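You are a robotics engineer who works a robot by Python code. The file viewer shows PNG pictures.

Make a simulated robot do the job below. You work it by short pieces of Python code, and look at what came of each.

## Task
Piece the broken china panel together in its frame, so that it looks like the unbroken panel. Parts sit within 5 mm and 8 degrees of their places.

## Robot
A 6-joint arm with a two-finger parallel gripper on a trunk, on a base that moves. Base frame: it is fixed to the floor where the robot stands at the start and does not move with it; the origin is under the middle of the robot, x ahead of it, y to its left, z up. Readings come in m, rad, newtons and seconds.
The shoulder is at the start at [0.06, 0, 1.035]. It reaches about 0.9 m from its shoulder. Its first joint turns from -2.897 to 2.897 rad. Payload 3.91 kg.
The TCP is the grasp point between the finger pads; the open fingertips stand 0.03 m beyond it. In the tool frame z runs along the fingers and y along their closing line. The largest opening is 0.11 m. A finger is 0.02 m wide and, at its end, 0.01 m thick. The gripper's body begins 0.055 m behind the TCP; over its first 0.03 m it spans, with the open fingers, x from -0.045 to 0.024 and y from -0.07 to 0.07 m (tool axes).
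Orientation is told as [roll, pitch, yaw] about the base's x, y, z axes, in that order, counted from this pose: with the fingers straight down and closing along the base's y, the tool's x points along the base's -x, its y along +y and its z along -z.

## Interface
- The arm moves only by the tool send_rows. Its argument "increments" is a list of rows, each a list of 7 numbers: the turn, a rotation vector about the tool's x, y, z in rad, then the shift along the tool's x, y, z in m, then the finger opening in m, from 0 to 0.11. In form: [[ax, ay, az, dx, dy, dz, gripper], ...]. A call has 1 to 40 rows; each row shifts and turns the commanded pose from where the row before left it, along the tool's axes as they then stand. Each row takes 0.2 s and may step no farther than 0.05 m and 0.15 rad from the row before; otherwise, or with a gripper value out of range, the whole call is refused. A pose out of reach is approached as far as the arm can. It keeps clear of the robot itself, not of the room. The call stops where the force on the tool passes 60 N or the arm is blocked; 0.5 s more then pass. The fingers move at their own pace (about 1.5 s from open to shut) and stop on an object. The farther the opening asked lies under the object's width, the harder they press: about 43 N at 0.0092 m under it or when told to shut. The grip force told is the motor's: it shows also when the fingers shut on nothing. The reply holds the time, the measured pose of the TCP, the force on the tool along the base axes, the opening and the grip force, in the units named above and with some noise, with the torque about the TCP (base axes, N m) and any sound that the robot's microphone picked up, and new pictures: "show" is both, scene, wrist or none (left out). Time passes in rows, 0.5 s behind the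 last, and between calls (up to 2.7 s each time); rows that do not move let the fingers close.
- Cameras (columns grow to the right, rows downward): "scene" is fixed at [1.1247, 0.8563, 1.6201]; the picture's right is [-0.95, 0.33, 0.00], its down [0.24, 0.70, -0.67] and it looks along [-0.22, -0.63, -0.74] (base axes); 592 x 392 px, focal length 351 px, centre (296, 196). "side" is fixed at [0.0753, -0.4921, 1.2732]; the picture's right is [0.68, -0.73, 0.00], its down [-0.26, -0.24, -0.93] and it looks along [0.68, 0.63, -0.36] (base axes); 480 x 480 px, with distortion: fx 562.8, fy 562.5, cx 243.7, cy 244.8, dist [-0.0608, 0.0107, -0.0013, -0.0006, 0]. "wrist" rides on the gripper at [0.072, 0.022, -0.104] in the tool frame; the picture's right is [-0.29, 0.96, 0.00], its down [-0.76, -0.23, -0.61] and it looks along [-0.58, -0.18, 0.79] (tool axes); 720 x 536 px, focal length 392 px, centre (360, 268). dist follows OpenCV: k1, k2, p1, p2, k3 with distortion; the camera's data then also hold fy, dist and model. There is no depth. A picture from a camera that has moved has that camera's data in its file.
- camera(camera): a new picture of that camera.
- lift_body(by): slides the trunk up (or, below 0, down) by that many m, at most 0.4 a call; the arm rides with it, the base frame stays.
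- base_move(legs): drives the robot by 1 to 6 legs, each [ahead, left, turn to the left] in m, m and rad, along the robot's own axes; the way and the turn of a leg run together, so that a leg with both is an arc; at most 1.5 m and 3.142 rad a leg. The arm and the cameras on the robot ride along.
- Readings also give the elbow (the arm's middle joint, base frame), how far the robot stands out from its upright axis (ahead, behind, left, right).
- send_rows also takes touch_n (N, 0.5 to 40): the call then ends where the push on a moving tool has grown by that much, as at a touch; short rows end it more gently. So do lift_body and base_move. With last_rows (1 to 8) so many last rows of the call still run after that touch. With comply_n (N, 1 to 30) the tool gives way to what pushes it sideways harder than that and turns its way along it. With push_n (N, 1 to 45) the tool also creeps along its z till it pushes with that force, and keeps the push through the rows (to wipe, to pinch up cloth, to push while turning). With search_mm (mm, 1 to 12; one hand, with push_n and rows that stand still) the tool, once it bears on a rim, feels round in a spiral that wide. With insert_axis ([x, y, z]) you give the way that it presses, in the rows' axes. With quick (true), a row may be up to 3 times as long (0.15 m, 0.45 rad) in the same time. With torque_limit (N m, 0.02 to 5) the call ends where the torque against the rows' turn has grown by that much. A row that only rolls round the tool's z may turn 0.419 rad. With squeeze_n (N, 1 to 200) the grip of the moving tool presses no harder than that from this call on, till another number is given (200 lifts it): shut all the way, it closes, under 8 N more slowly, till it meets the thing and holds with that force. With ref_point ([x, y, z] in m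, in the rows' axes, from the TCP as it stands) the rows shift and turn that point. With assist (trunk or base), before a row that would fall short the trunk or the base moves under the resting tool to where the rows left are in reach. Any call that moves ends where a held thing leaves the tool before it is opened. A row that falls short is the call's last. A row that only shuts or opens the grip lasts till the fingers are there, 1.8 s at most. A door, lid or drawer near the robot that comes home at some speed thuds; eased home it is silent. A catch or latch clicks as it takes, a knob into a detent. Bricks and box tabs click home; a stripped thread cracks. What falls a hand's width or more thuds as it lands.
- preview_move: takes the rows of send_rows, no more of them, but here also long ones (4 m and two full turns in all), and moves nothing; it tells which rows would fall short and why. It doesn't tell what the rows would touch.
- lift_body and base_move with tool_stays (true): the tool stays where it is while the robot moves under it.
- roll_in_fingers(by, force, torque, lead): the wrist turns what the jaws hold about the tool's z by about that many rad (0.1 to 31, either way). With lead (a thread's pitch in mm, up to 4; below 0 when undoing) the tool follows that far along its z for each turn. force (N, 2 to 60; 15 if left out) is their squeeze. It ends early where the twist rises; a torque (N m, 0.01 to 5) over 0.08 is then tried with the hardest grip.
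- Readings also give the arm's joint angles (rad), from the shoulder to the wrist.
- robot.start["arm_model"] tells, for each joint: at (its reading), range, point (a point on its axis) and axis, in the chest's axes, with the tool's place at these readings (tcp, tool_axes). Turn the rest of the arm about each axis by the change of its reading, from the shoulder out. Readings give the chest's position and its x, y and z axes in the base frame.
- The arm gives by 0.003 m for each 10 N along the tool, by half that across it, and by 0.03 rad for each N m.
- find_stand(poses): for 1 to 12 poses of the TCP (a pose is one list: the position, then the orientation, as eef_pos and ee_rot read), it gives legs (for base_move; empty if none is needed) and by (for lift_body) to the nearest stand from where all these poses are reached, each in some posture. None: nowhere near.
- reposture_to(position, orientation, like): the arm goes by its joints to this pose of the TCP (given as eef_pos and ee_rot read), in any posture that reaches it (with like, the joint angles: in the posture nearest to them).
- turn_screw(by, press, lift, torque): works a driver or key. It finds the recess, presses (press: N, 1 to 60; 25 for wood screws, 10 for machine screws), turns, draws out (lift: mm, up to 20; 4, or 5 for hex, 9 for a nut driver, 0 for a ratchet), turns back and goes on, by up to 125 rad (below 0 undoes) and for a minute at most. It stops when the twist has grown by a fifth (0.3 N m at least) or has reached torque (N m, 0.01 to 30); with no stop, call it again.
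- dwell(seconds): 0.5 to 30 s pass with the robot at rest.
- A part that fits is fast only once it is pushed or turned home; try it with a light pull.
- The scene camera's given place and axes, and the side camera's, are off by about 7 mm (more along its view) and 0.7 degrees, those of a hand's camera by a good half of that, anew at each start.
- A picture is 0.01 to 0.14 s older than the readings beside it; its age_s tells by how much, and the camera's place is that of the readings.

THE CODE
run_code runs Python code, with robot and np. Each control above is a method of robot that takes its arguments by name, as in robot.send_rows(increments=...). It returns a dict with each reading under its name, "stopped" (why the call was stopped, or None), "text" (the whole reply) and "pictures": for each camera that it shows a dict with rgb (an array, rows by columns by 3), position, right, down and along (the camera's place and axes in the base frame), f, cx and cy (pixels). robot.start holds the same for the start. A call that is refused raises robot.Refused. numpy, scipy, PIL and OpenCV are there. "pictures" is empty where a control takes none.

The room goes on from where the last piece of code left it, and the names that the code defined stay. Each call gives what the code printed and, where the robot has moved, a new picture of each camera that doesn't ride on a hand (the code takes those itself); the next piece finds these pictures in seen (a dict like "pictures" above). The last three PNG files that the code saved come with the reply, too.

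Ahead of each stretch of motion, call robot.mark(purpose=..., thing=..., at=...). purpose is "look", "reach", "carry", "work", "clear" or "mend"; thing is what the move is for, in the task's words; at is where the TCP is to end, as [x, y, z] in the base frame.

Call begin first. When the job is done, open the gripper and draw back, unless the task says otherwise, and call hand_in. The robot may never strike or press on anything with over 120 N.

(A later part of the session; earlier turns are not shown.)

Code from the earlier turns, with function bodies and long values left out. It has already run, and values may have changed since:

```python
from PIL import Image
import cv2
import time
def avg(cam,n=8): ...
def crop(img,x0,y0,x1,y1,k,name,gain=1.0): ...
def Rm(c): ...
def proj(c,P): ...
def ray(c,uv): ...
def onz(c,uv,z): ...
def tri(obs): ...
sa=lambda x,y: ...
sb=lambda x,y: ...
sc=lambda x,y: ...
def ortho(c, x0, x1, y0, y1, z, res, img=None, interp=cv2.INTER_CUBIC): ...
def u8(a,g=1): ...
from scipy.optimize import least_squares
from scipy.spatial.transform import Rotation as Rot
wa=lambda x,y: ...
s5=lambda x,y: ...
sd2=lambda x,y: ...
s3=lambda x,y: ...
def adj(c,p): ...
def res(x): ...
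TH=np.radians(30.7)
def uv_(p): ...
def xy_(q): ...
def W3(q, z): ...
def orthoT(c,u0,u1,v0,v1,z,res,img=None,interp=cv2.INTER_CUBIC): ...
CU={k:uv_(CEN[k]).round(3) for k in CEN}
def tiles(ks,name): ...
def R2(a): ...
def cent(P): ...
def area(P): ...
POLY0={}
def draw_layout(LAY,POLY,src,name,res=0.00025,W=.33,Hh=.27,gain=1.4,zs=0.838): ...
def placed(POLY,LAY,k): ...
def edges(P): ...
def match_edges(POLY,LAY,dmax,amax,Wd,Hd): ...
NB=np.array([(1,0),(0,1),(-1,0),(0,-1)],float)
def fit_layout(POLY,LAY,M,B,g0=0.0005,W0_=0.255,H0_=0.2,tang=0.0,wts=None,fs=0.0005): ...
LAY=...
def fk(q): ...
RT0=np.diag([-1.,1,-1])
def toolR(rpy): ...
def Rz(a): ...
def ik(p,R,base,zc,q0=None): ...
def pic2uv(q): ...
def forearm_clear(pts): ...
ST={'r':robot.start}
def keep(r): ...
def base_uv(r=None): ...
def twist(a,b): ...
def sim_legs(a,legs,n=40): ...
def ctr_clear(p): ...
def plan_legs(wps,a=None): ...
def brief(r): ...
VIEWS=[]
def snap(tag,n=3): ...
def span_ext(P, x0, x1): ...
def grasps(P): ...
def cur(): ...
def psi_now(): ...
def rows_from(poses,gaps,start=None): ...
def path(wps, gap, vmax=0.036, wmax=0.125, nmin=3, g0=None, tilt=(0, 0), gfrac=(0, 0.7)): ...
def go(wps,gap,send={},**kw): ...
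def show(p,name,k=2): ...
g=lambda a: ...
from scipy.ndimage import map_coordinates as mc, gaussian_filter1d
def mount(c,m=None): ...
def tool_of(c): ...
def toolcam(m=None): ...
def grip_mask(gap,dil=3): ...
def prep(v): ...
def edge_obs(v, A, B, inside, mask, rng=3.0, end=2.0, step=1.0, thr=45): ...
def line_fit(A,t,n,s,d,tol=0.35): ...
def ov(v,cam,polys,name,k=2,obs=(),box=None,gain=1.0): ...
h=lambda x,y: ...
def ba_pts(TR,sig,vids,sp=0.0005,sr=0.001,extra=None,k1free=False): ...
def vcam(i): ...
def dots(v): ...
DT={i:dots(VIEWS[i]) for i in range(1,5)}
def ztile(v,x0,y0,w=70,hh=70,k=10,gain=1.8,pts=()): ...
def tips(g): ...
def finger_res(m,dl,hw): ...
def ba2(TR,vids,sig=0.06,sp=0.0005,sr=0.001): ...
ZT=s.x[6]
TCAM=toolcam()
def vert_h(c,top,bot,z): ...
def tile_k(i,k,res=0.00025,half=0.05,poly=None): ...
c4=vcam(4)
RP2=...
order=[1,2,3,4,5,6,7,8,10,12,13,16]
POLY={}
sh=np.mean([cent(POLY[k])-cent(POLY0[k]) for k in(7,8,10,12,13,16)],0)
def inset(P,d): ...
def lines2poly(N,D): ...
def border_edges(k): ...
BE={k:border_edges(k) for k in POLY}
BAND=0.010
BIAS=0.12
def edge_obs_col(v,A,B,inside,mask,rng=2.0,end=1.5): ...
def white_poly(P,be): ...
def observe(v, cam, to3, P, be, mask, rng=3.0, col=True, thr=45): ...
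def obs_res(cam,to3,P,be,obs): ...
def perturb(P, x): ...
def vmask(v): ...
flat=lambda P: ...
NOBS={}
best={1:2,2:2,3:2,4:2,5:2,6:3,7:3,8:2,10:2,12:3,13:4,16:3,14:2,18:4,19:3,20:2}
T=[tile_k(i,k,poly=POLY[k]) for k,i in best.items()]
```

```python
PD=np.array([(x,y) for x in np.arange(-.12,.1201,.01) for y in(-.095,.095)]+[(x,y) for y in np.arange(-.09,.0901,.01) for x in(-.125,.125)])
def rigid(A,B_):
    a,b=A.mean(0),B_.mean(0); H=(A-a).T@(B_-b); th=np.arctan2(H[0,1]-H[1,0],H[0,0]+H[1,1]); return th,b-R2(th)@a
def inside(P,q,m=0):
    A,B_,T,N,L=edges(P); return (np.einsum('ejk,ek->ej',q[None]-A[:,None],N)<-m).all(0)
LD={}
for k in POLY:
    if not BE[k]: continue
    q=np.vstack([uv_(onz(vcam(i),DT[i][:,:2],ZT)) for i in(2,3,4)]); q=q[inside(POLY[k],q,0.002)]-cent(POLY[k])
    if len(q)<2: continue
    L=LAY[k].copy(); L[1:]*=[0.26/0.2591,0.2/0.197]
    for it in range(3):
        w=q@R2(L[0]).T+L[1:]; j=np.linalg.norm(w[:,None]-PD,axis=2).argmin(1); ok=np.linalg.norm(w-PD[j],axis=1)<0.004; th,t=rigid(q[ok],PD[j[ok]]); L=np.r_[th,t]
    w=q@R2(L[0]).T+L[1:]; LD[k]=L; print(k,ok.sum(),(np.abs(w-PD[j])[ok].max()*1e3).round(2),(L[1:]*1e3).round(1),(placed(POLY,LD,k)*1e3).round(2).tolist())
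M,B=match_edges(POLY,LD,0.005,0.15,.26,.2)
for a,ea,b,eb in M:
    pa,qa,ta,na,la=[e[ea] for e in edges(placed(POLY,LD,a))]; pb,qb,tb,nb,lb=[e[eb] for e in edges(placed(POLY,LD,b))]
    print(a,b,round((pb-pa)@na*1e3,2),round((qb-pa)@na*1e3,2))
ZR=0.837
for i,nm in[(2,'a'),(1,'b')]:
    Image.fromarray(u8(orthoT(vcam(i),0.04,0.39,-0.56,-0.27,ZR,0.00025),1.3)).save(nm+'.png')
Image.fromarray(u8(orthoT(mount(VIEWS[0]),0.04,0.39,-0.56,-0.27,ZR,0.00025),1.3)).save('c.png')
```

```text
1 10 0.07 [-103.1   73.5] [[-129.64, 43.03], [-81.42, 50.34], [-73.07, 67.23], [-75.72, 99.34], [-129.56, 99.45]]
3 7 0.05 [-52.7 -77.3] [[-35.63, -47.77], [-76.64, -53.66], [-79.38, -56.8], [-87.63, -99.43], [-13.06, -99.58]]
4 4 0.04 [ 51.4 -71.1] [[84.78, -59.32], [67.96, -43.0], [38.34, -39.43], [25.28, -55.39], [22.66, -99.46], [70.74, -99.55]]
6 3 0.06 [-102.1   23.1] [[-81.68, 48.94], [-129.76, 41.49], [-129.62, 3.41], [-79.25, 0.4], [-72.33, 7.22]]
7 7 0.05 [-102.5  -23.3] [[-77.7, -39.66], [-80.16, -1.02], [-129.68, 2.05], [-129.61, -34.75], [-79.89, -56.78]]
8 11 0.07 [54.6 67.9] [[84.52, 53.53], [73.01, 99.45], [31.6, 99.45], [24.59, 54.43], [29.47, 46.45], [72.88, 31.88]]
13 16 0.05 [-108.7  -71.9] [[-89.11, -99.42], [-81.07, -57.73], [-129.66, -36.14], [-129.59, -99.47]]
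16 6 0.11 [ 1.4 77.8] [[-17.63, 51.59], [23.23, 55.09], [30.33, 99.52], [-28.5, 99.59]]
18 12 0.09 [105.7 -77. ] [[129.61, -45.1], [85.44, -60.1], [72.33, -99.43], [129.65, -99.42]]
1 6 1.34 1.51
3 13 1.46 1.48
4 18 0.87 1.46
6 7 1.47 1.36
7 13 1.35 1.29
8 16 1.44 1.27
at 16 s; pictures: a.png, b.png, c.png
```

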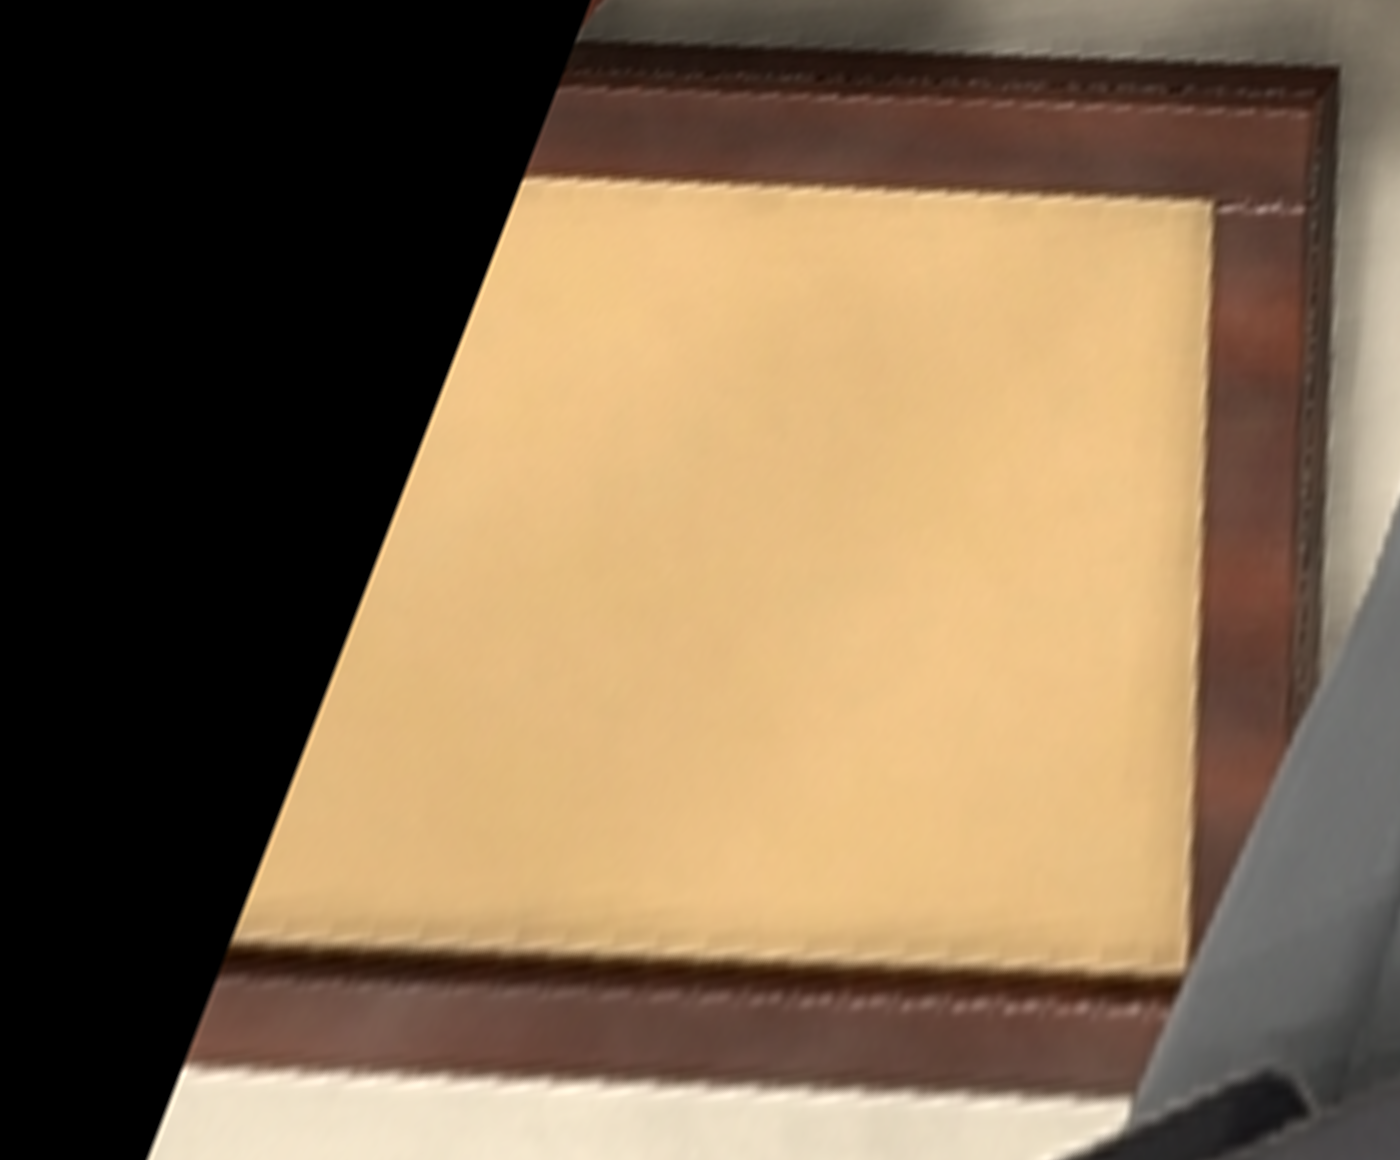

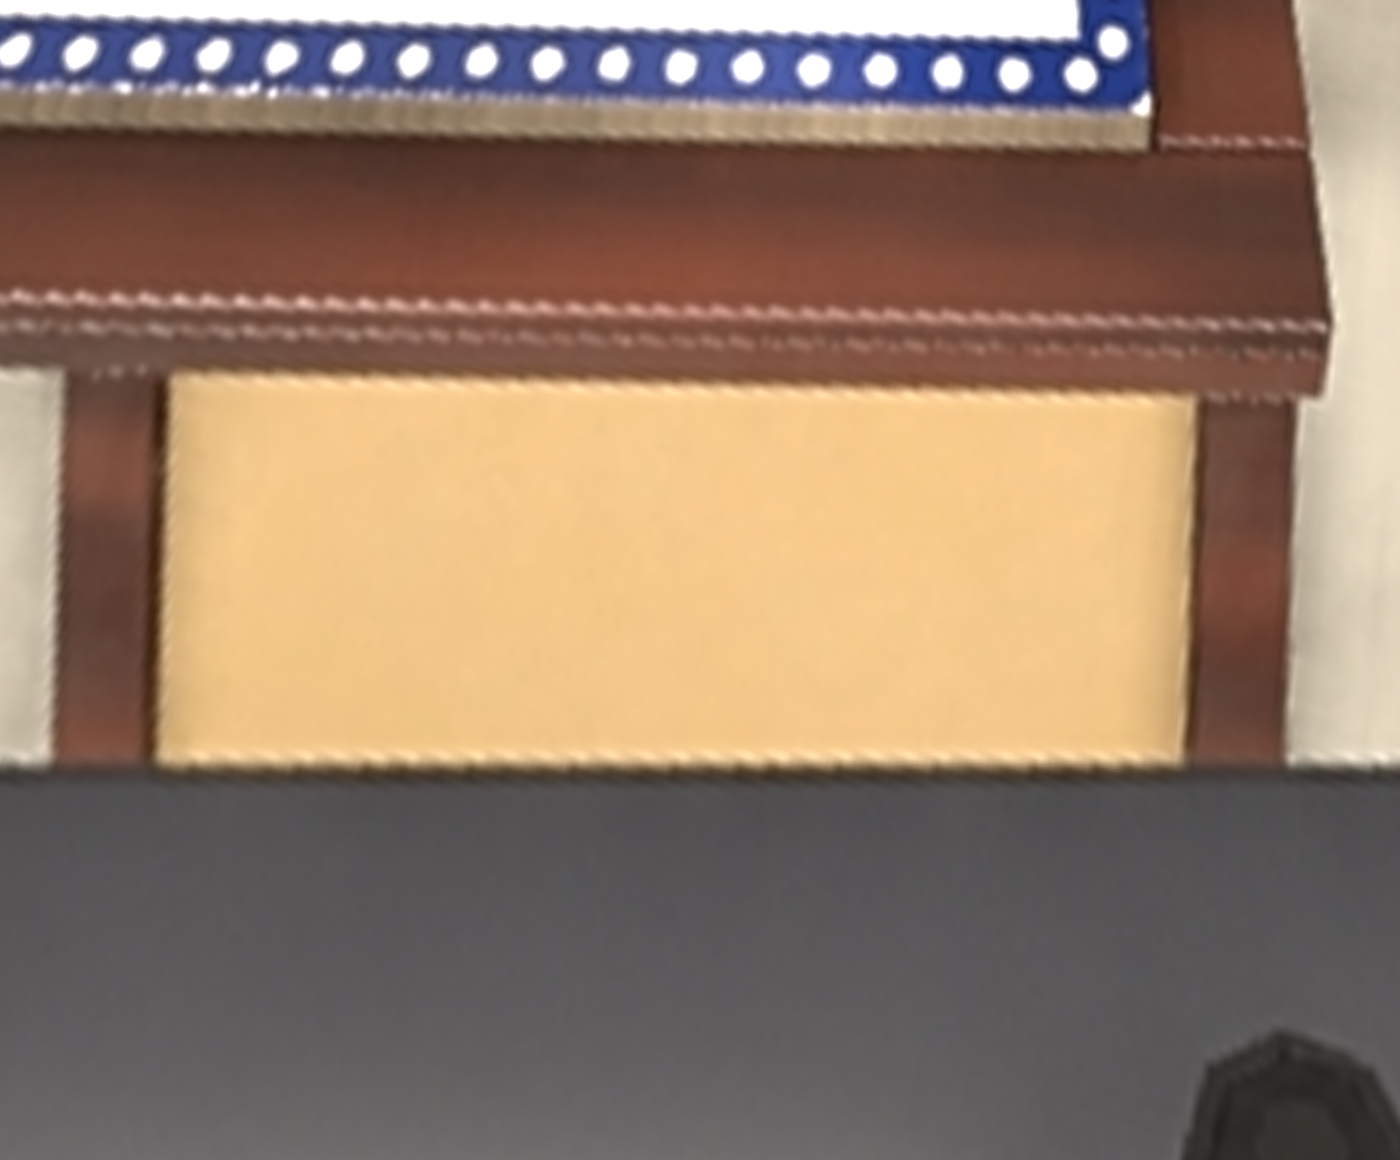

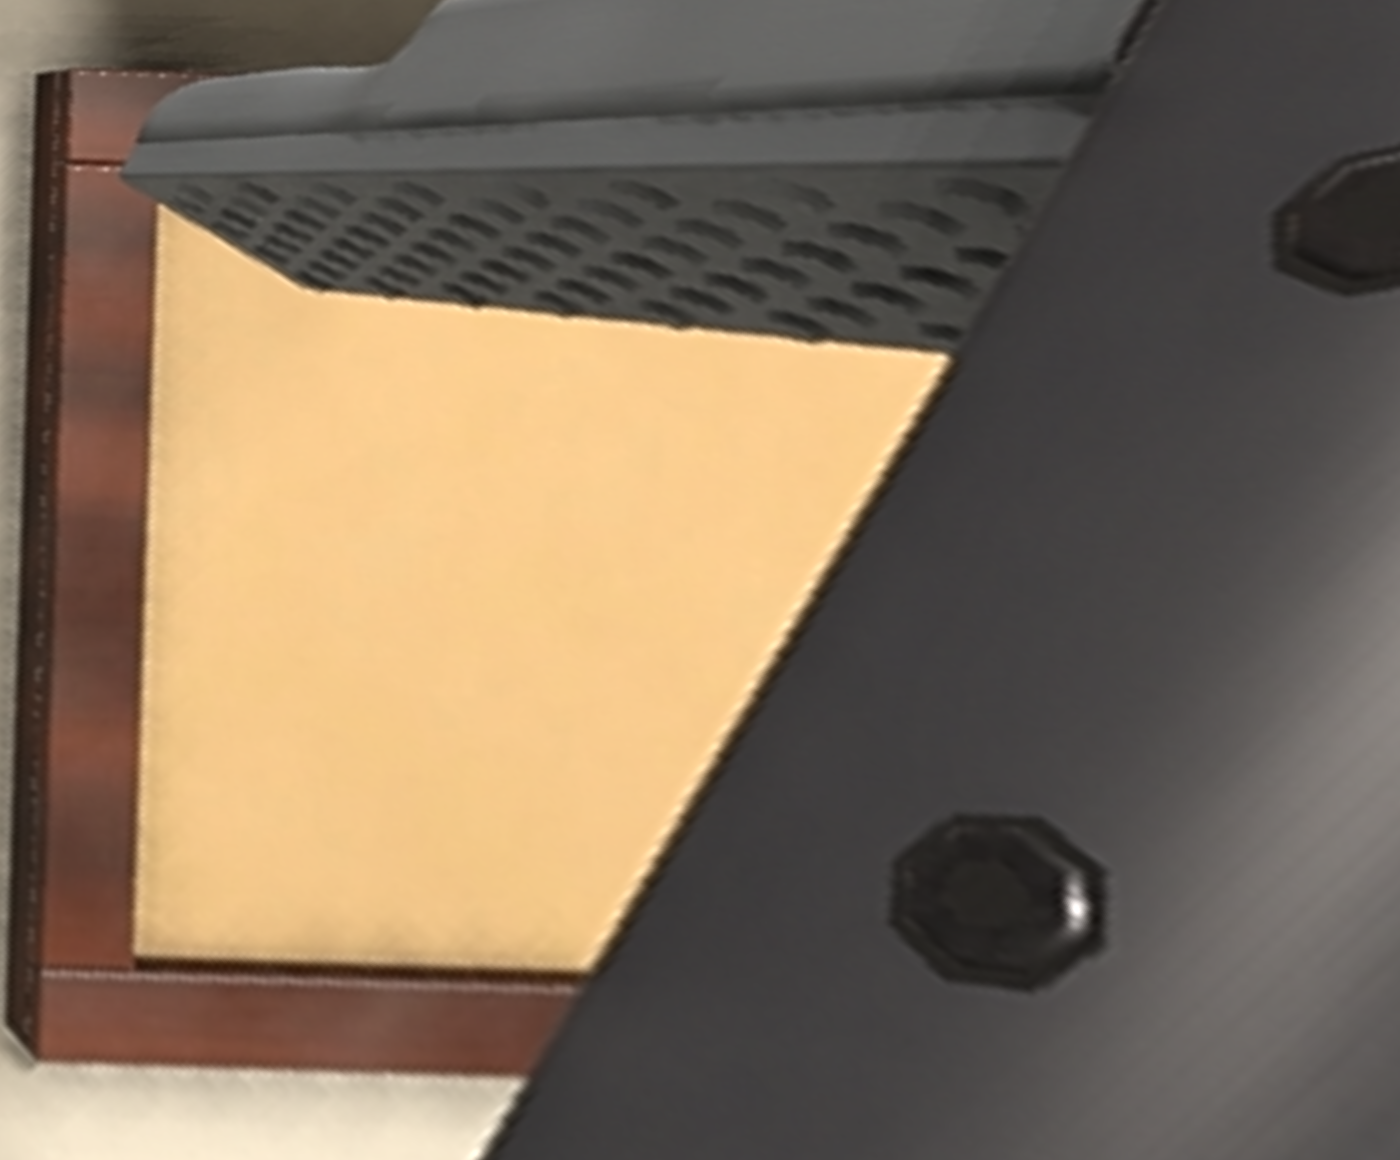

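```python
def tool_true(c):
    R=Rm(c).T@Rm(TCAM); return c['position']-R@TCAM['position'],R
def cam_from_tool(p,R):
    A=Rm(TCAM)@R.T; return dict(position=p+R@TCAM['position'],right=A[0],down=A[1],along=A[2],f=391.8,cx=360.,cy=268.)
def prior_cam(v):
    # mean of the picture's own pose and the arm's reading
    p1,R1=tool_of(v); p2,R2_=np.array(v['r']['eef_pos']),toolR(v['r']['ee_rot'])
    R=Rot.from_matrix([R1,R2_]).mean().as_matrix(); return cam_from_tool((p1+p2)/2,R)
def tstr(p,R):
    psi=np.arctan2(-R[1,0],-R[0,0]); t=Rot.from_matrix(R@(Rz(psi)@RT0).T).as_rotvec()
    return 'uv %s z %.4f psi %.2f tilt %s'%(uv_(p).round(4),p[2],np.degrees(psi-TH),(t[:2]*1e3).round(1))
for i in(1,2,3,4):
    v=VIEWS[i]; print(i,'BA ',tstr(*tool_true(vcam(i))),'\n  cam',tstr(*tool_of(v)),'\n  eef',tstr(np.array(v['r']['eef_pos']),toolR(v['r']['ee_rot'])))
def grasp_geom(P,g,shift=None):
    c=cent(P); A,B_,T,N,L=edges(P); n=N[g['e']].copy(); s=g['s']
    if g['corner']:
        # wedge: close along the bisector, pad corner near the centroid
        Rl=np.array([T[g['e']],-n]); xs,ymin,ymax=span_ext((P-c)@Rl.T,g['xv']-1e-4,g['xv']+1e-4); top=np.array([g['xv'],ymax[40]])@Rl+c
        e2=int(np.argmin(np.abs(((top-A)*N).sum(1)))); n=n-N[e2]; n/=np.linalg.norm(n)
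        if g['slope']>2.5: s=np.sign(s)*0.0078 if shift is None else shift
    elif shift is not None: s=shift
    t=np.array([-n[1],n[0]]); Rl=np.array([t,-n]); xs,ymin,ymax=span_ext((P-c)@Rl.T,s-.01,s+.01)
    return c+np.array([s,(ymax.max()+ymin.min())/2])@Rl,np.degrees(np.arctan2(n[1],n[0])),ymax.max()-ymin.min()
def psi_for(dirdeg,near): p=dirdeg-90; return p+180*np.round((near-p)/180)
def fine_rows(frm,tos,gaps,step=0.012,ang=0.08):
    # straight pieces from the pose frm through the poses tos, easing at the end
    poses=[];gs=[]; p,R=frm
    for (p2,R2_),g in zip(tos,gaps):
        w=Rot.from_matrix(R.T@R2_).as_rotvec(); n=max(1,int(np.ceil(max(np.linalg.norm(p2-p)/step,np.linalg.norm(w)/ang))))
        for a in np.arange(1,n+1)/n: poses.append((p+(p2-p)*a,R@Rot.from_rotvec(w*a).as_matrix())); gs.append(g)
        p,R=p2,R2_
    return rows_from(poses,gs,frm)
def TP(uv,z,psi): return W3(uv,z),Rz(np.radians(psi)+TH)@RT0
G=grasps(POLY[13]); print([(g['e'],round(g['sc'],1),g['corner'],round(g['slope'])) for g in G])
g=[g for g in G if g['corner']][0]; gc,gd,gw=grasp_geom(POLY[13],g); psi=psi_for(gd,-18); print(gc,gd,gw,psi,cent(POLY[13]))
frm=tool_true(vcam(4)); op=0.06
rows=fine_rows(frm,[TP(gc,0.874,psi),TP(gc,0.865,psi),TP(gc,ZT+0.025,psi),TP(gc,ZT+0.025,psi)],[op]*4)
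robot.mark(purpose='reach',thing='bottom-left corner piece of the china panel',at=list(W3(gc,ZT+0.025)))
r=keep(robot.send_rows(increments=rows)); ST['gap']=op; brief(r); p=snap('at13'); show(p,'a.png')
```

```text
1 BA  uv [ 0.2688 -0.0474] z 1.2250 psi -90.22 tilt [0.6 0.3] 
  cam uv [ 0.2696 -0.047 ] z 1.2249 psi -90.21 tilt [1.9 0.2] 
  eef uv [ 0.2702 -0.0473] z 1.2247 psi -90.17 tilt [-1.5  2.6]
2 BA  uv [ 0.5587 -0.1093] z 1.1300 psi -65.19 tilt [2.8 2. ] 
  cam uv [ 0.5581 -0.11  ] z 1.1307 psi -65.22 tilt [1.8 1.8] 
  eef uv [ 0.5591 -0.1101] z 1.1300 psi -64.96 tilt [0.9 3. ]
3 BA  uv [ 0.5161 -0.2552] z 1.0018 psi -38.14 tilt [ 6.7 -2. ] 
  cam uv [ 0.5167 -0.2549] z 1.0022 psi -38.06 tilt [ 6.7 -2.2] 
  eef uv [ 0.5168 -0.2561] z 1.0034 psi -38.09 tilt [ 2.6 -3.4]
4 BA  uv [ 0.4858 -0.2883] z 0.8936 psi -18.47 tilt [-1.9  3.5] 
  cam uv [ 0.4851 -0.2884] z 0.8922 psi -18.46 tilt [-2.7  3.4] 
  eef uv [ 0.4862 -0.2892] z 0.8944 psi -18.50 tilt [-3.4  6.4]
[(1, np.float64(2.7), False, 0), (2, np.float64(-0.3), False, 0), (0, np.float64(-1.6), True, 11), (3, np.float64(-6.1), True, 24)]
[ 0.48238488 -0.29048394] -108.64935228696898 0.045996448674906334 -18.649352286968963 [ 0.49032576 -0.29134724]
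t 17.9 stop None tcp [ 0.482 -0.291] 0.8623 rot [ 0.002 -0.006  0.216] F [0.4, -0.5, -0.2] gap 0.0602 0.0 base [ 0.3305  0.3129 -1.5698] chest 1.1464
at 18 s; pictures: scene, side, a.png
```

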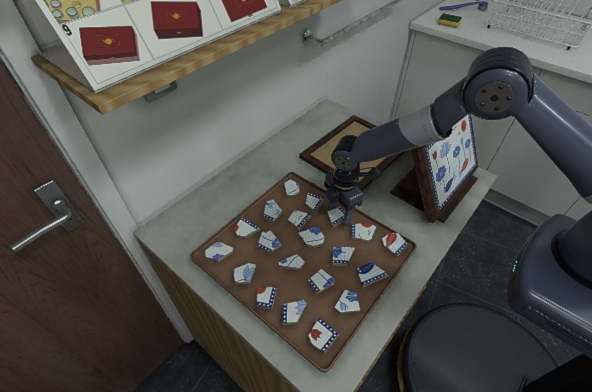

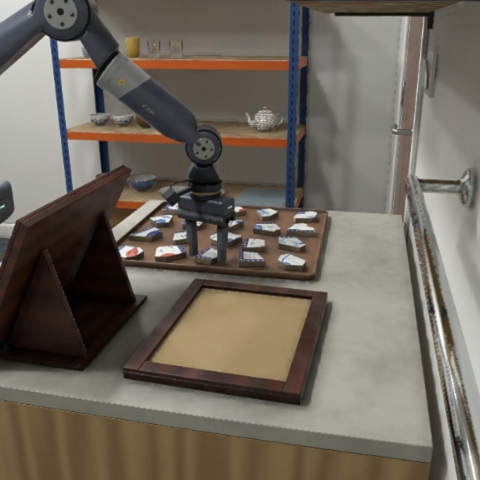

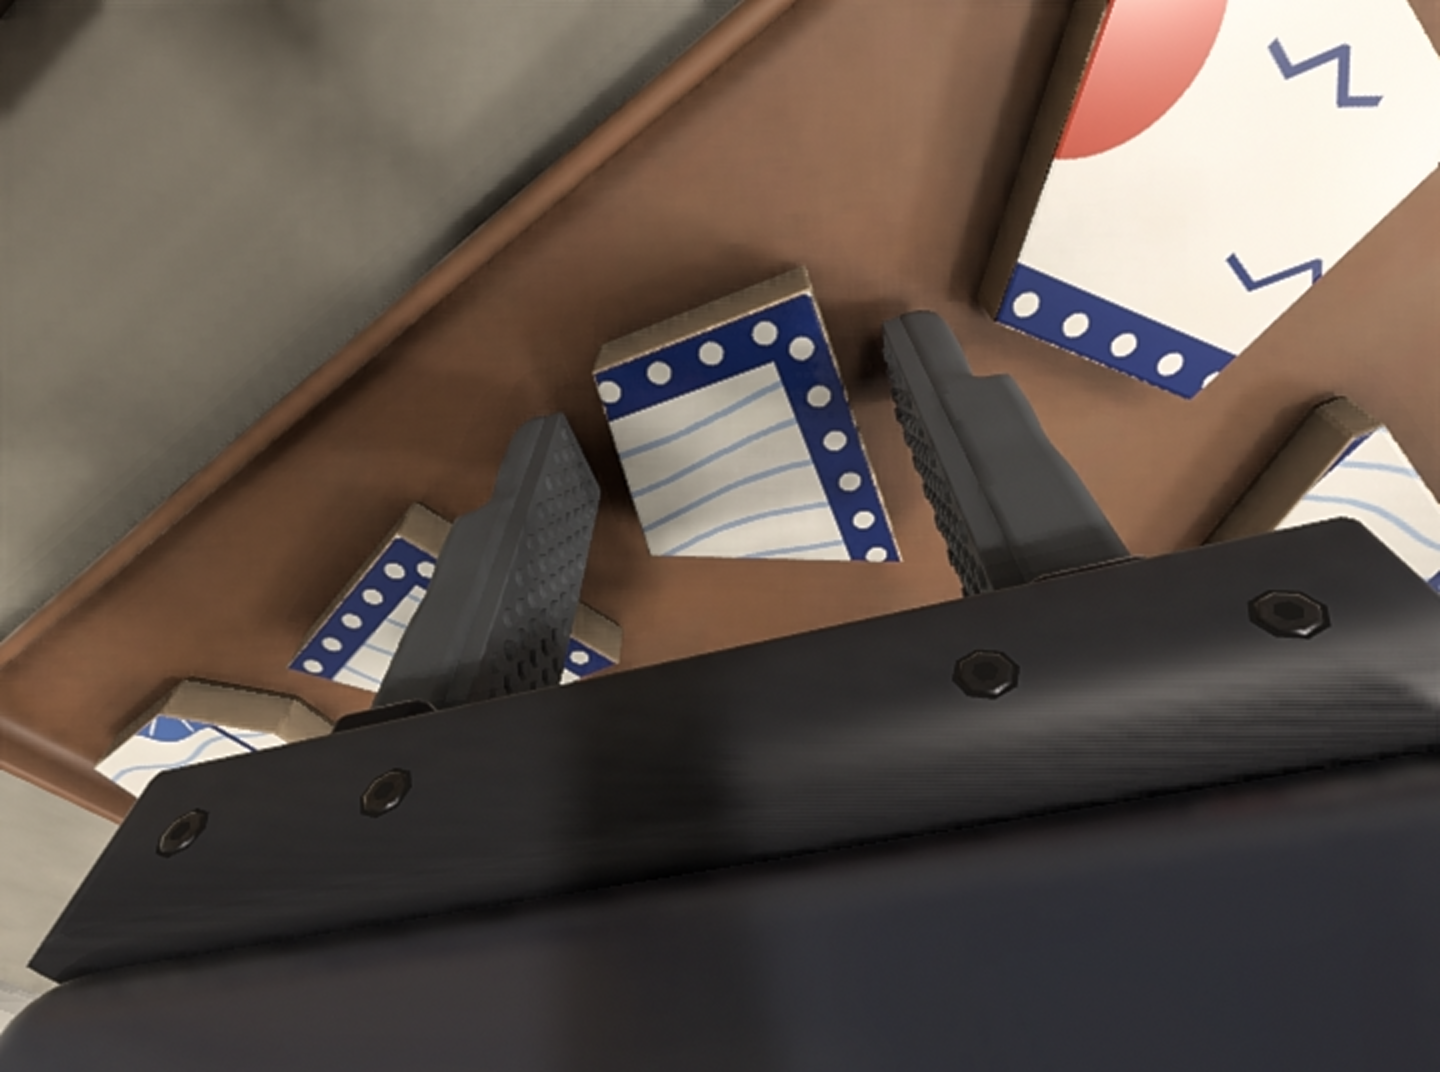

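```python
GAP=0.0014
LAY2={k:(LD[k].copy() if k in LD else np.r_[LAY[k][0],LAY[k][1:]*[1.003,1.015]]) for k in POLY}
M,B=match_edges(POLY,LAY2,0.007,0.25,.259,.199); print(len(M),len(B))
free=[k for k in POLY if k not in LD]
def resL(x):
    L=dict(LAY2); L.update({k:x[3*i:3*i+3] for i,k in enumerate(free)}); E={k:edges(placed(POLY,L,k)) for k in L}; r=[]
    sg=lambda k,e:0.0008 if NOBS[k][e]<10 else 0.0002+0.004/NOBS[k][e]
    for a,ea,b,eb in M:
        pa,qa,ta,na,la=[e[ea] for e in E[a]]; pb,qb,tb,nb,lb=[e[eb] for e in E[b]]; s_=np.hypot(sg(a,ea),sg(b,eb))
        r+=[((pb-pa)@na-GAP)/s_,((qb-pa)@na-GAP)/s_,((pa+qa-pb-qb)/2@ta)/0.003]
    for a,ea,j in B:
        h_=[.1295,.0995][j%2]; r+=[(E[a][0][ea]@NB[j]-h_)/sg(a,ea),(E[a][1][ea]@NB[j]-h_)/sg(a,ea)]
    return np.array(r)
s=least_squares(resL,np.concatenate([LAY2[k] for k in free]),loss='soft_l1',x_scale=1e-3); LAY2.update({k:s.x[3*i:3*i+3] for i,k in enumerate(free)})
SH={k:placed(POLY,LAY2,k) for k in POLY}
# pose: panel coords -> counter coords
POSE={k:np.r_[-LAY2[k][0],cent(POLY[k])-R2(-LAY2[k][0])@LAY2[k][1:],ZT] for k in POLY}
WHERE={k:'tray' for k in POLY}
def P2(pose,Q): return np.asarray(Q)@R2(pose[0]).T+pose[1:3]
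def P3(pose,Q): return W3(P2(pose,Q),pose[3])
def plot_sh(name,S=None,res=0.0002):
    S=S or SH; im=np.full((int(.22/res),int(.28/res),3),255,np.uint8); T=lambda Q:np.stack([(Q[:,0]+.14)/res,(.11-Q[:,1])/res],1)
    for k,Q in S.items():
        cv2.polylines(im,[np.int32(T(Q)*16)],True,(0,0,0),1,cv2.LINE_AA,4); cv2.putText(im,str(k),tuple(map(int,T(cent(Q)[None])[0])),0,0.9,(200,0,0),2)
        A,B_,t,N,L=edges(Q)
        for e in range(len(Q)): cv2.putText(im,str(e),tuple(map(int,T(((A[e]+B_[e])/2-N[e]*0.003)[None])[0]+[-5,5])),0,0.5,(0,0,255),1)
    Image.fromarray(im).save(name)
plot_sh('a.png')
```

```text
41 18
at 18 s; pictures: a.png
```

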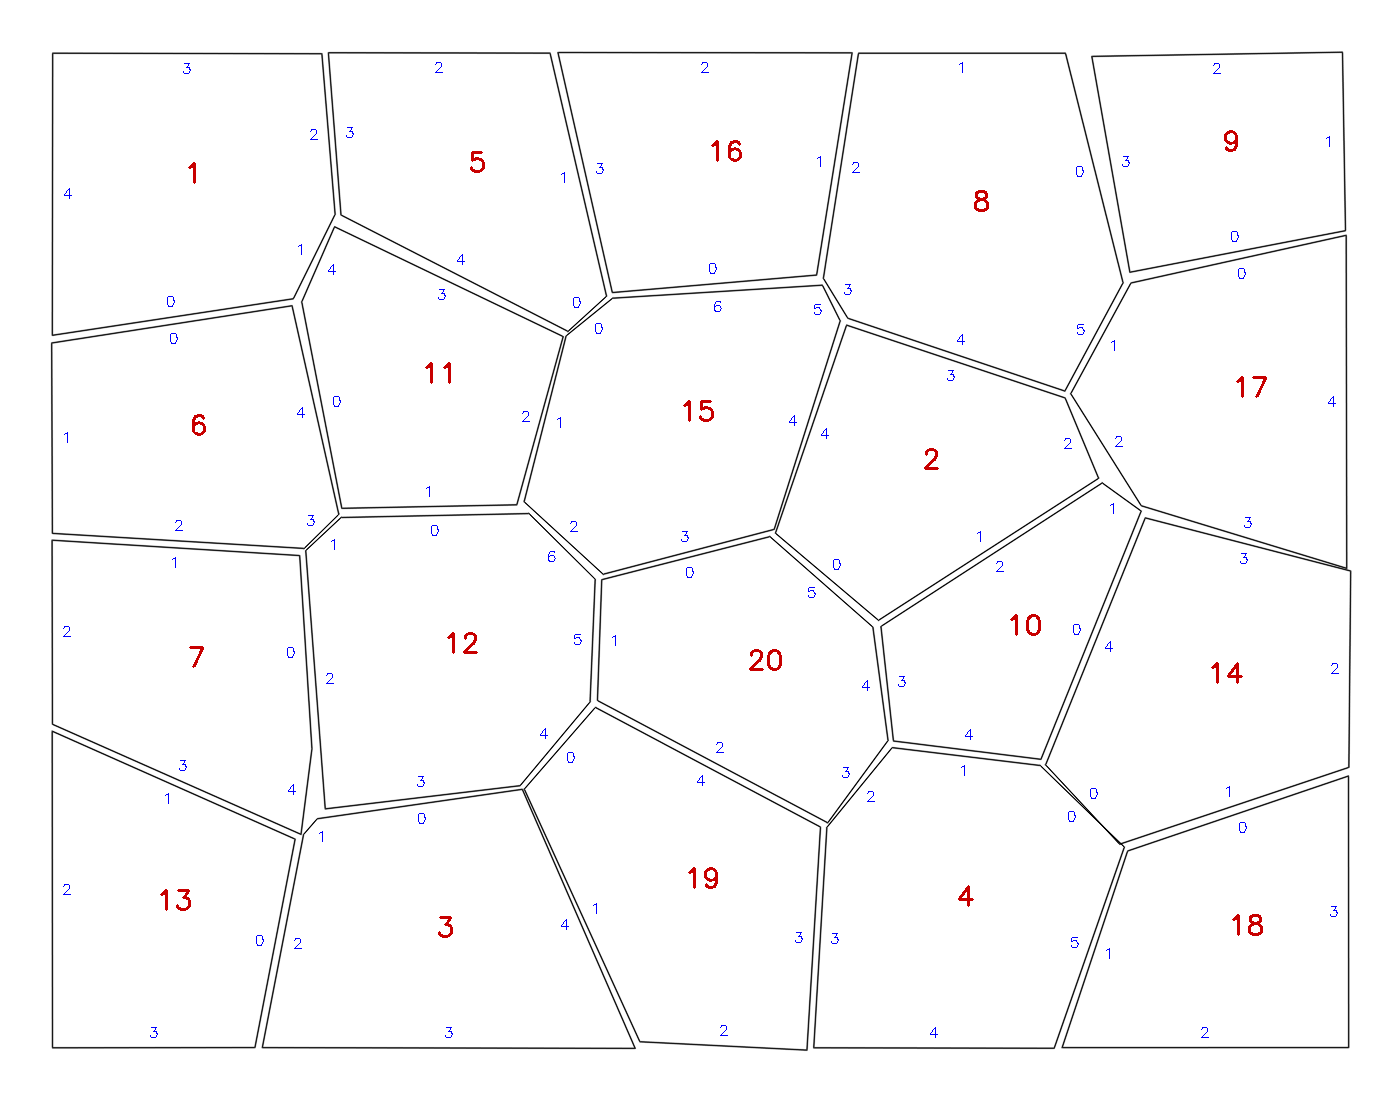

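```python
KS=list(range(1,21))
def clip(P,n,d):
    out=[]; v=P@n-d
    for i in range(len(P)):
        j=(i+1)%len(P)
        if v[i]<=0: out.append(P[i])
        if (v[i]<0)!=(v[j]<0) and v[i]!=0 and v[j]!=0: out.append(P[i]+(P[j]-P[i])*v[i]/(v[i]-v[j]))
    return np.array(out)
def cell_lines(S,k,hg,hb):
    L={}
    for j in KS:
        if j!=k and np.linalg.norm(S[j]-S[k])<0.1:
            n=(S[j]-S[k])/np.linalg.norm(S[j]-S[k]); L[j]=(n,n@(S[j]+S[k])/2-hg)
    for j in range(4): L[-1-j]=(NB[j],[.13,.1][j%2]-hb)
    return L
def cell(S,k,hg,hb):
    L=cell_lines(S,k,hg,hb); P=np.array([(-.2,-.2),(.2,-.2),(.2,.2),(-.2,.2)])
    for n,d in L.values(): P=clip(P,n,d)
    m=(P+np.roll(P,-1,0))/2; ids=[min(L,key=lambda j:abs(L[j][0]@q-L[j][1])) for q in m]
    return P,ids
# raw edge points in the tray, per piece
def raw_pts(k,vids,P,be,rng=1.5):
    out=[]
    for i in vids:
        c=vcam(i)
        for o in observe(VIEWS[i],c,flat,P,be,vmask(VIEWS[i]),rng):
            q=uv_(onz(c,o['pts']-o['b']*o['n'],ZT)); q2=uv_(onz(c,o['pts']+o['n'],ZT)); n=edges(P)[3][o['e']]; sc=abs(((q2-q)@n).mean())
            out.append((o['e'],q,o['sig']*sc,i))
    return out
RAW={k:raw_pts(k,(1,2,3,4),POLY[k],BE[k]) for k in KS}
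SEED={k:cent(SH[k]) for k in KS}
def adj_of(k,e):
    A,B_,t,N,L=edges(SH[k]); m=(A[e]+B_[e])/2+N[e]*0.005
    if e in BE[k]: return -1-int(np.argmax(NB@N[e]))
    for j in KS:
        if j!=k and inside(SH[j],m[None])[0]: return j
ADJ={k:[adj_of(k,e) for e in range(len(SH[k]))] for k in KS}; ADJ[7][4]=None; ADJ[17][2]=None; ADJ[3][1]=None
DOBS={}
for k in KS:
    q=np.vstack([uv_(onz(vcam(i),DT[i][:,:2],ZT)) for i in(2,3,4)]); q=q[inside(POLY[k],q,0.002)]
    w=(q-POSE[k][1:3])@R2(POSE[k][0]); j=np.linalg.norm(w[:,None]-PD,axis=2).argmin(1) if len(q) else np.zeros(0,int); ok=np.linalg.norm(w-PD[j],axis=1)<0.003; DOBS[k]=(q[ok],PD[j[ok]])
def resV(x,det=False):
    S={k:x[2*i:2*i+2] for i,k in enumerate(KS)}; hg,hb,bd=x[40:43]; r=[]; D={}
    for i,k in enumerate(KS):
        a,tu,tv=x[43+3*i:46+3*i]; c=cent(POLY[k]); tp=lambda q:(q-c)@R2(a).T+[tu,tv]; L=cell_lines(S,k,hg,hb)
        for e,q,sg,vi in RAW[k]:
            j=ADJ[k][e]
            if j is None or j not in L: continue
            d=tp(q)@L[j][0]-L[j][1]+(bd if j<0 else 0); r.append(d/np.hypot(sg,0.00005)); D.setdefault((k,j),[]).append((d*1e3).round(2).tolist())
        A,B_,_,_,_=edges(POLY[k])
        for e,j in enumerate(ADJ[k]):
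            if j is not None and j in L: r.append((tp(np.array([A[e],B_[e]]))@L[j][0]-L[j][1])/0.0012)
        if len(DOBS[k][0]): r.append((tp(DOBS[k][0])-DOBS[k][1]).ravel()/0.00008)
    r.append([(hb-hg)/0.0003])
    return D if det else np.concatenate(r)
x0=np.r_[np.concatenate([SEED[k] for k in KS]),0.0007,0.0006,0.01,np.concatenate([LAY2[k] for k in KS])]
t=time.time(); s=least_squares(resV,x0,x_scale=1e-3,max_nfev=15,loss='soft_l1',f_scale=10); s=least_squares(resV,s.x,loss='cauchy',f_scale=1.5,x_scale=1e-3,max_nfev=25); print(time.time()-t,s.cost,len(s.fun),np.median(np.abs(s.fun)),s.x[40:43])
D=resV(s.x,True)
for k in KS: print(k,{j:round(float(np.median(d)),2) for (kk,j),d in D.items() if kk==k})
```

```text
Traceback (most recent call last):
  File "code29", line 58, in <module>
    t=time.time(); s=least_squares(resV,x0,x_scale=1e-3,max_nfev=15,loss='soft_l1',f_scale=10); s=least_squares(resV,s.x,loss='cauchy',f_scale=1.5,x_scale=1e-3,max_nfev=25); print(time.time()-t,s.cost,len(s.fun),np.median(np.abs(s.fun)),s.x[40:43])
                     ~~~~~~~~~~~~~^^^^^^^^^^^^^^^^^^^^^^^^^^^^^^^^^^^^^^^^^^^^^^^^^^^^^^^^^^^^
ValueError: could not broadcast input array from shape (629,) into shape (743,)
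at 18 s; pictures: none, as the robot has not moved
```

```python
def cell_lines(S,k,hg,hb,js=None):
    L={}
    for j in (js or KS):
        if j is not None and j>0 and j!=k:
            n=(S[j]-S[k])/np.linalg.norm(S[j]-S[k]); L[j]=(n,n@(S[j]+S[k])/2-hg)
    for j in range(4): L[-1-j]=(NB[j],[.13,.1][j%2]-hb)
    return L
def resV(x,det=False):
    S={k:x[2*i:2*i+2] for i,k in enumerate(KS)}; hg,hb,bd=x[40:43]; r=[]; D={}
    for i,k in enumerate(KS):
        a,tu,tv=x[43+3*i:46+3*i]; c=CENT[k]; Ra=R2(a).T; tp=lambda q:(q-c)@Ra+[tu,tv]; L=cell_lines(S,k,hg,hb,ADJ[k])
        for e,q,sg,vi in RAW[k]:
            j=ADJ[k][e]
            if j is None: continue
            d=tp(q)@L[j][0]-L[j][1]+(bd if j<0 else 0); r.append(d/np.hypot(sg,0.00005))
            if det: D.setdefault((k,j),[]).append((d*1e3).round(2).tolist())
        Q=tp(POLY[k]); n=len(Q)
        for e,j in enumerate(ADJ[k]):
            if j is not None: r.append((Q[[e,(e+1)%n]]@L[j][0]-L[j][1])/0.0012)
        if len(DOBS[k][0]): r.append((tp(DOBS[k][0])-DOBS[k][1]).ravel()/0.00008)
    r.append([(hb-hg)/0.0003])
    return D if det else np.concatenate(r)
CENT={k:cent(POLY[k]) for k in KS}
t=time.time(); s=least_squares(lambda d:resV(x0+d*1e-3),np.zeros(len(x0)),max_nfev=25); x1=x0+s.x*1e-3; print(s.cost)
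s=least_squares(lambda d:resV(x1+d*1e-3),np.zeros(len(x0)),loss='cauchy',f_scale=1.5,max_nfev=40); XV=x1+s.x*1e-3; print(time.time()-t,s.cost,len(s.fun),np.median(np.abs(s.fun)),XV[40:43])
D=resV(XV,True)
for k in KS: print(k,{j:round(float(np.median(d)),2) for (kk,j),d in D.items() if kk==k})
```

```text
315.290315093579
8.070947647094727 141.07893846991962 743 0.31021106378697166 [0.0006456  0.00058383 0.00987296]
1 {6: -0.12, 11: -0.01, 5: 0.0, -2: -0.15, -3: 0.04}
2 {20: 0.01, 10: 0.01, 17: 0.0, 8: 0.0, 15: 0.01}
3 {12: -0.04, 13: -0.04, -4: -0.05, 19: -0.01}
4 {14: 0.04, 10: 0.03, 20: -0.02, 19: 0.03, -4: -0.01, 18: 0.03}
5 {-2: 0.16, 1: 0.01, 11: 0.03, 15: 0.07, 16: 0.03}
6 {1: -0.1, 11: 0.02, -3: 0.13, 7: 0.04, 12: 0.27}
7 {12: 0.03, 6: 0.01, -3: 0.07, 13: 0.04}
8 {-2: -0.05, 16: 0.02, 15: 0.22, 2: 0.07, 17: 0.02, 9: -0.01}
9 {}
10 {14: 0.01, 4: -0.01, 17: 0.17, 2: -0.01, 20: 0.14}
11 {5: -0.04}
12 {11: 0.05, 3: -0.07, 19: 0.03, 20: 0.02, 15: 0.01, 6: 0.3, 7: 0.01}
13 {7: 0.06, -3: 0.04, 3: -0.04, -4: -0.05}
14 {18: -0.18, 17: -0.04, 10: 0.14, -1: 0.07}
15 {}
16 {15: -0.08, 8: -0.03, -2: -0.01, 5: 0.02}
17 {}
18 {14: -0.03, 4: 0.03, -4: -0.06, -1: 0.04}
19 {4: 0.08, 20: 0.0, 12: 0.06, -4: 0.02}
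20 {2: -0.02, 19: 0.01, 4: 0.11, 10: 0.0, 15: -0.0, 12: 0.02}
at 18 s; pictures: none, as the robot has not moved
```

```python
SEED={k:XV[2*i:2*i+2] for i,k in enumerate(KS)}; HG,HB,BAND=XV[40:43]; NBR={}
for i,k in enumerate(KS):
    SH[k],NBR[k]=cell(SEED,k,HG,HB); BE[k]=[e for e,j in enumerate(NBR[k]) if j<0]
    a,tu,tv=XV[43+3*i:46+3*i]; POSE[k]=np.r_[-a,CENT[k]-R2(-a)@[tu,tv],ZT]
SC={k:cent(SH[k]) for k in KS}; SD={k:PD[inside(SH[k],PD,0.0026)] for k in KS}; WPOLY={k:white_poly(SH[k],BE[k]) for k in KS}
plot_sh('a.png')
def pose6(pose):  # 4x4: panel coords (z=0 on the top face) -> base
    T=np.eye(4); T[:3,:3]=Rz(pose[0]+TH); T[:3,3]=W3(pose[1:3],pose[3]); return T
def X3(T,Q): Q=np.atleast_2d(Q); return Q[:,:2]@T[:3,:2].T+T[:3,3]
def dT(T,k,d):   # small move of a piece about its centre: shift d[:3], turn d[3:] (outer axes)
    c=X3(T,SC[k])[0]; R=Rot.from_rotvec(d[3:]).as_matrix(); T2=np.eye(4); T2[:3,:3]=R@T[:3,:3]; T2[:3,3]=R@(T[:3,3]-c)+c+d[:3]; return T2
def T2pose(T,k):
    c=X3(T,SC[k])[0]; a=np.arctan2(T[1,0]-T[0,1],T[0,0]+T[1,1])-TH; return np.r_[a,uv_(c)-R2(a)@SC[k],c[2]]
def vdots(v):
    if 'dots' not in v: v['dots']=dots(v)
    return v['dots']
def get_obs(v,cam,T,k,mask,rng,col=True,thr=45):
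    ob=observe(v,cam,lambda Q:X3(T,Q),SH[k],BE[k],mask,rng,col=col,thr=thr); dd=[]
    D=vdots(v)
    if len(SD[k]) and len(D) and ((X3(T,SD[k])-cam['position'])@cam['along']).min()>0.03:
        q=proj(cam,X3(T,SD[k]))
        for a,Q in zip(q,SD[k]):
            e=np.linalg.norm(D[:,:2]-a,axis=1); j=e.argmin(); x,y=D[j,:2].astype(int); rr=int(np.sqrt(D[j,2]/np.pi)+1.5)
            if e[j]<rng+1 and not mask[max(0,y-rr):y+rr+1,max(0,x-rr):x+rr+1].any(): dd.append((Q,D[j,:2]))
    if not ob and not dd: return None
    o=dict(k=k,ob=ob,dQ=np.array([a for a,b in dd]).reshape(-1,2),dq=np.array([b for a,b in dd]).reshape(-1,2))
    if ob: o.update(e=np.array([x['e'] for x in ob]),n=np.array([x['n'] for x in ob]),pts=np.array([x['pts'] for x in ob]),b=np.array([x['b'] for x in ob]),sig=np.array([np.hypot(x['sig'],0.08) for x in ob]))
    return o
def o_res(cam,T,o):
    k=o['k']; r=[]
    if o['ob']:
        q=proj(cam,X3(T,WPOLY[k])); e=o['e']; A=q[e]; t=q[(e+1)%len(q)]-A; t/=np.linalg.norm(t,axis=1)[:,None]
        n=np.stack([t[:,1],-t[:,0]],1); n*=np.sign((n*o['n']).sum(1))[:,None]
        r.append(((np.einsum('ijk,ik->ij',o['pts']-A[:,None],n)-o['b'][:,None])/o['sig'][:,None]).ravel())
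    if len(o['dQ']): r.append((proj(cam,X3(T,o['dQ']))-o['dq']).ravel()/0.09)
    return np.concatenate(r)
CAM={i:vcam(i) for i in(1,2,3,4)}
def locate(v,ks,free={},mask=None,rngs=(6,3,1.5),sp=0.0006,sr=0.0015,cam0=None,verbose=True,psig=0.00012):
    # camera pose (and small moves of pieces) from one wrist picture
    c0=prior_cam(v); cam=cam0 or c0; mask=vmask(v) if mask is None else mask; T0={k:pose6(POSE[k]) for k in ks}; T=dict(T0); x=None
    for rng in rngs:
        ob=[o for o in(get_obs(v,cam,T[k],k,mask,rng,col=rng<4) for k in ks) if o]; kk=[o['k'] for o in ob]
        def unpack(x):
            x=x*1e-3; return adj(c0,x[:6]),{k:dT(T0[k],k,np.array([x[6+3*i],x[7+3*i],0,0,0,x[8+3*i]/0.03])) for i,k in enumerate(kk)}
        def f(x):
            c,TT=unpack(x); return np.concatenate([x[:3]*1e-3/sp,x[3:6]*1e-3/sr]+[x[6+3*i:9+3*i]*1e-3/free.get(k,psig) for i,k in enumerate(kk)]+[o_res(c,TT[o['k']],o) for o in ob])
        s=least_squares(f,np.zeros(6+3*len(kk)),loss='soft_l1',f_scale=1.5 if rng<4 else 4); cam,TT=unpack(s.x); T.update(TT)
    if verbose: print('view',v['i'],v['tag'],'dcam',s.x[:6].round(2),{o['k']:(len(o['ob']),len(o['dQ']),round(float(np.sqrt(np.mean(o_res(cam,T[o['k']],o)**2))),1),s.x[6+3*i:9+3*i].round(2).tolist()) for i,o in enumerate(ob)}); print('  tool',tstr(*tool_true(cam)))
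    CAM[v['i']]=cam; return cam,{k:T[k] for k in kk},ob
def on(where): return [k for k in KS if WHERE[k]==where]
for i in(3,4,5): cam,T,ob=locate(VIEWS[i],on('tray'))
ov(VIEWS[5],cam,[X3(T[k],SH[k]) for k in T],'b.png',obs=sum([o['ob'] for o in ob],[]))
```

```text
view 3 tray2 dcam [-0.52 -0.12 -0.8   1.92  1.   -1.1 ] {2: (6, 0, 0.8, [0.02, 0.07, -0.01]), 3: (4, 0, 1.0, [-0.04, -0.03, 0.04]), 5: (5, 0, 0.6, [-0.04, -0.01, 0.01]), 6: (6, 3, 0.8, [0.02, 0.02, 0.01]), 7: (6, 3, 0.8, [-0.03, 0.02, -0.01]), 8: (4, 4, 0.7, [0.02, 0.02, 0.0]), 12: (8, 0, 1.4, [0.01, 0.0, 0.03]), 13: (4, 8, 0.6, [-0.0, -0.02, -0.02]), 14: (3, 0, 0.8, [0.09, -0.03, -0.01]), 16: (4, 5, 0.6, [-0.01, 0.0, 0.01]), 18: (3, 6, 0.5, [0.01, -0.01, 0.01]), 19: (4, 0, 0.2, [0.02, -0.02, -0.0]), 20: (3, 0, 0.7, [-0.03, -0.01, 0.03])}
  tool uv [ 0.5162 -0.2552] z 1.0019 psi -38.14 tilt [ 6.6 -1.8]
view 4 pre13 dcam [-0.15  0.53  0.44  0.52 -0.23  0.  ] {7: (4, 1, 0.9, [0.01, -0.02, 0.06]), 8: (6, 4, 1.1, [-0.03, 0.04, 0.03]), 12: (2, 0, 0.3, [-0.0, 0.0, 0.03]), 13: (4, 8, 0.9, [-0.03, 0.01, -0.02]), 16: (2, 1, 0.4, [0.04, 0.05, 0.0]), 18: (4, 4, 0.5, [0.01, -0.03, 0.0]), 20: (6, 0, 0.8, [0.01, -0.08, -0.02])}
  tool uv [ 0.4858 -0.2882] z 0.8937 psi -18.48 tilt [-2.5  4.7]
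view 5 at13 dcam [-0.    1.   -0.24 -6.85  1.73 -0.28] {7: (4, 0, 5.2, [0.26, 0.23, -0.09]), 8: (5, 4, 1.2, [-0.15, -0.06, 0.05]), 13: (4, 8, 1.1, [-0.09, -0.08, 0.01]), 18: (1, 3, 0.6, [-0.03, -0.01, 0.05]), 20: (3, 0, 0.5, [0.08, -0.04, -0.01])}
  tool uv [ 0.4822 -0.2902] z 0.8616 psi -18.39 tilt [-2.6 -2.9]
at 18 s; pictures: a.png, b.png
```

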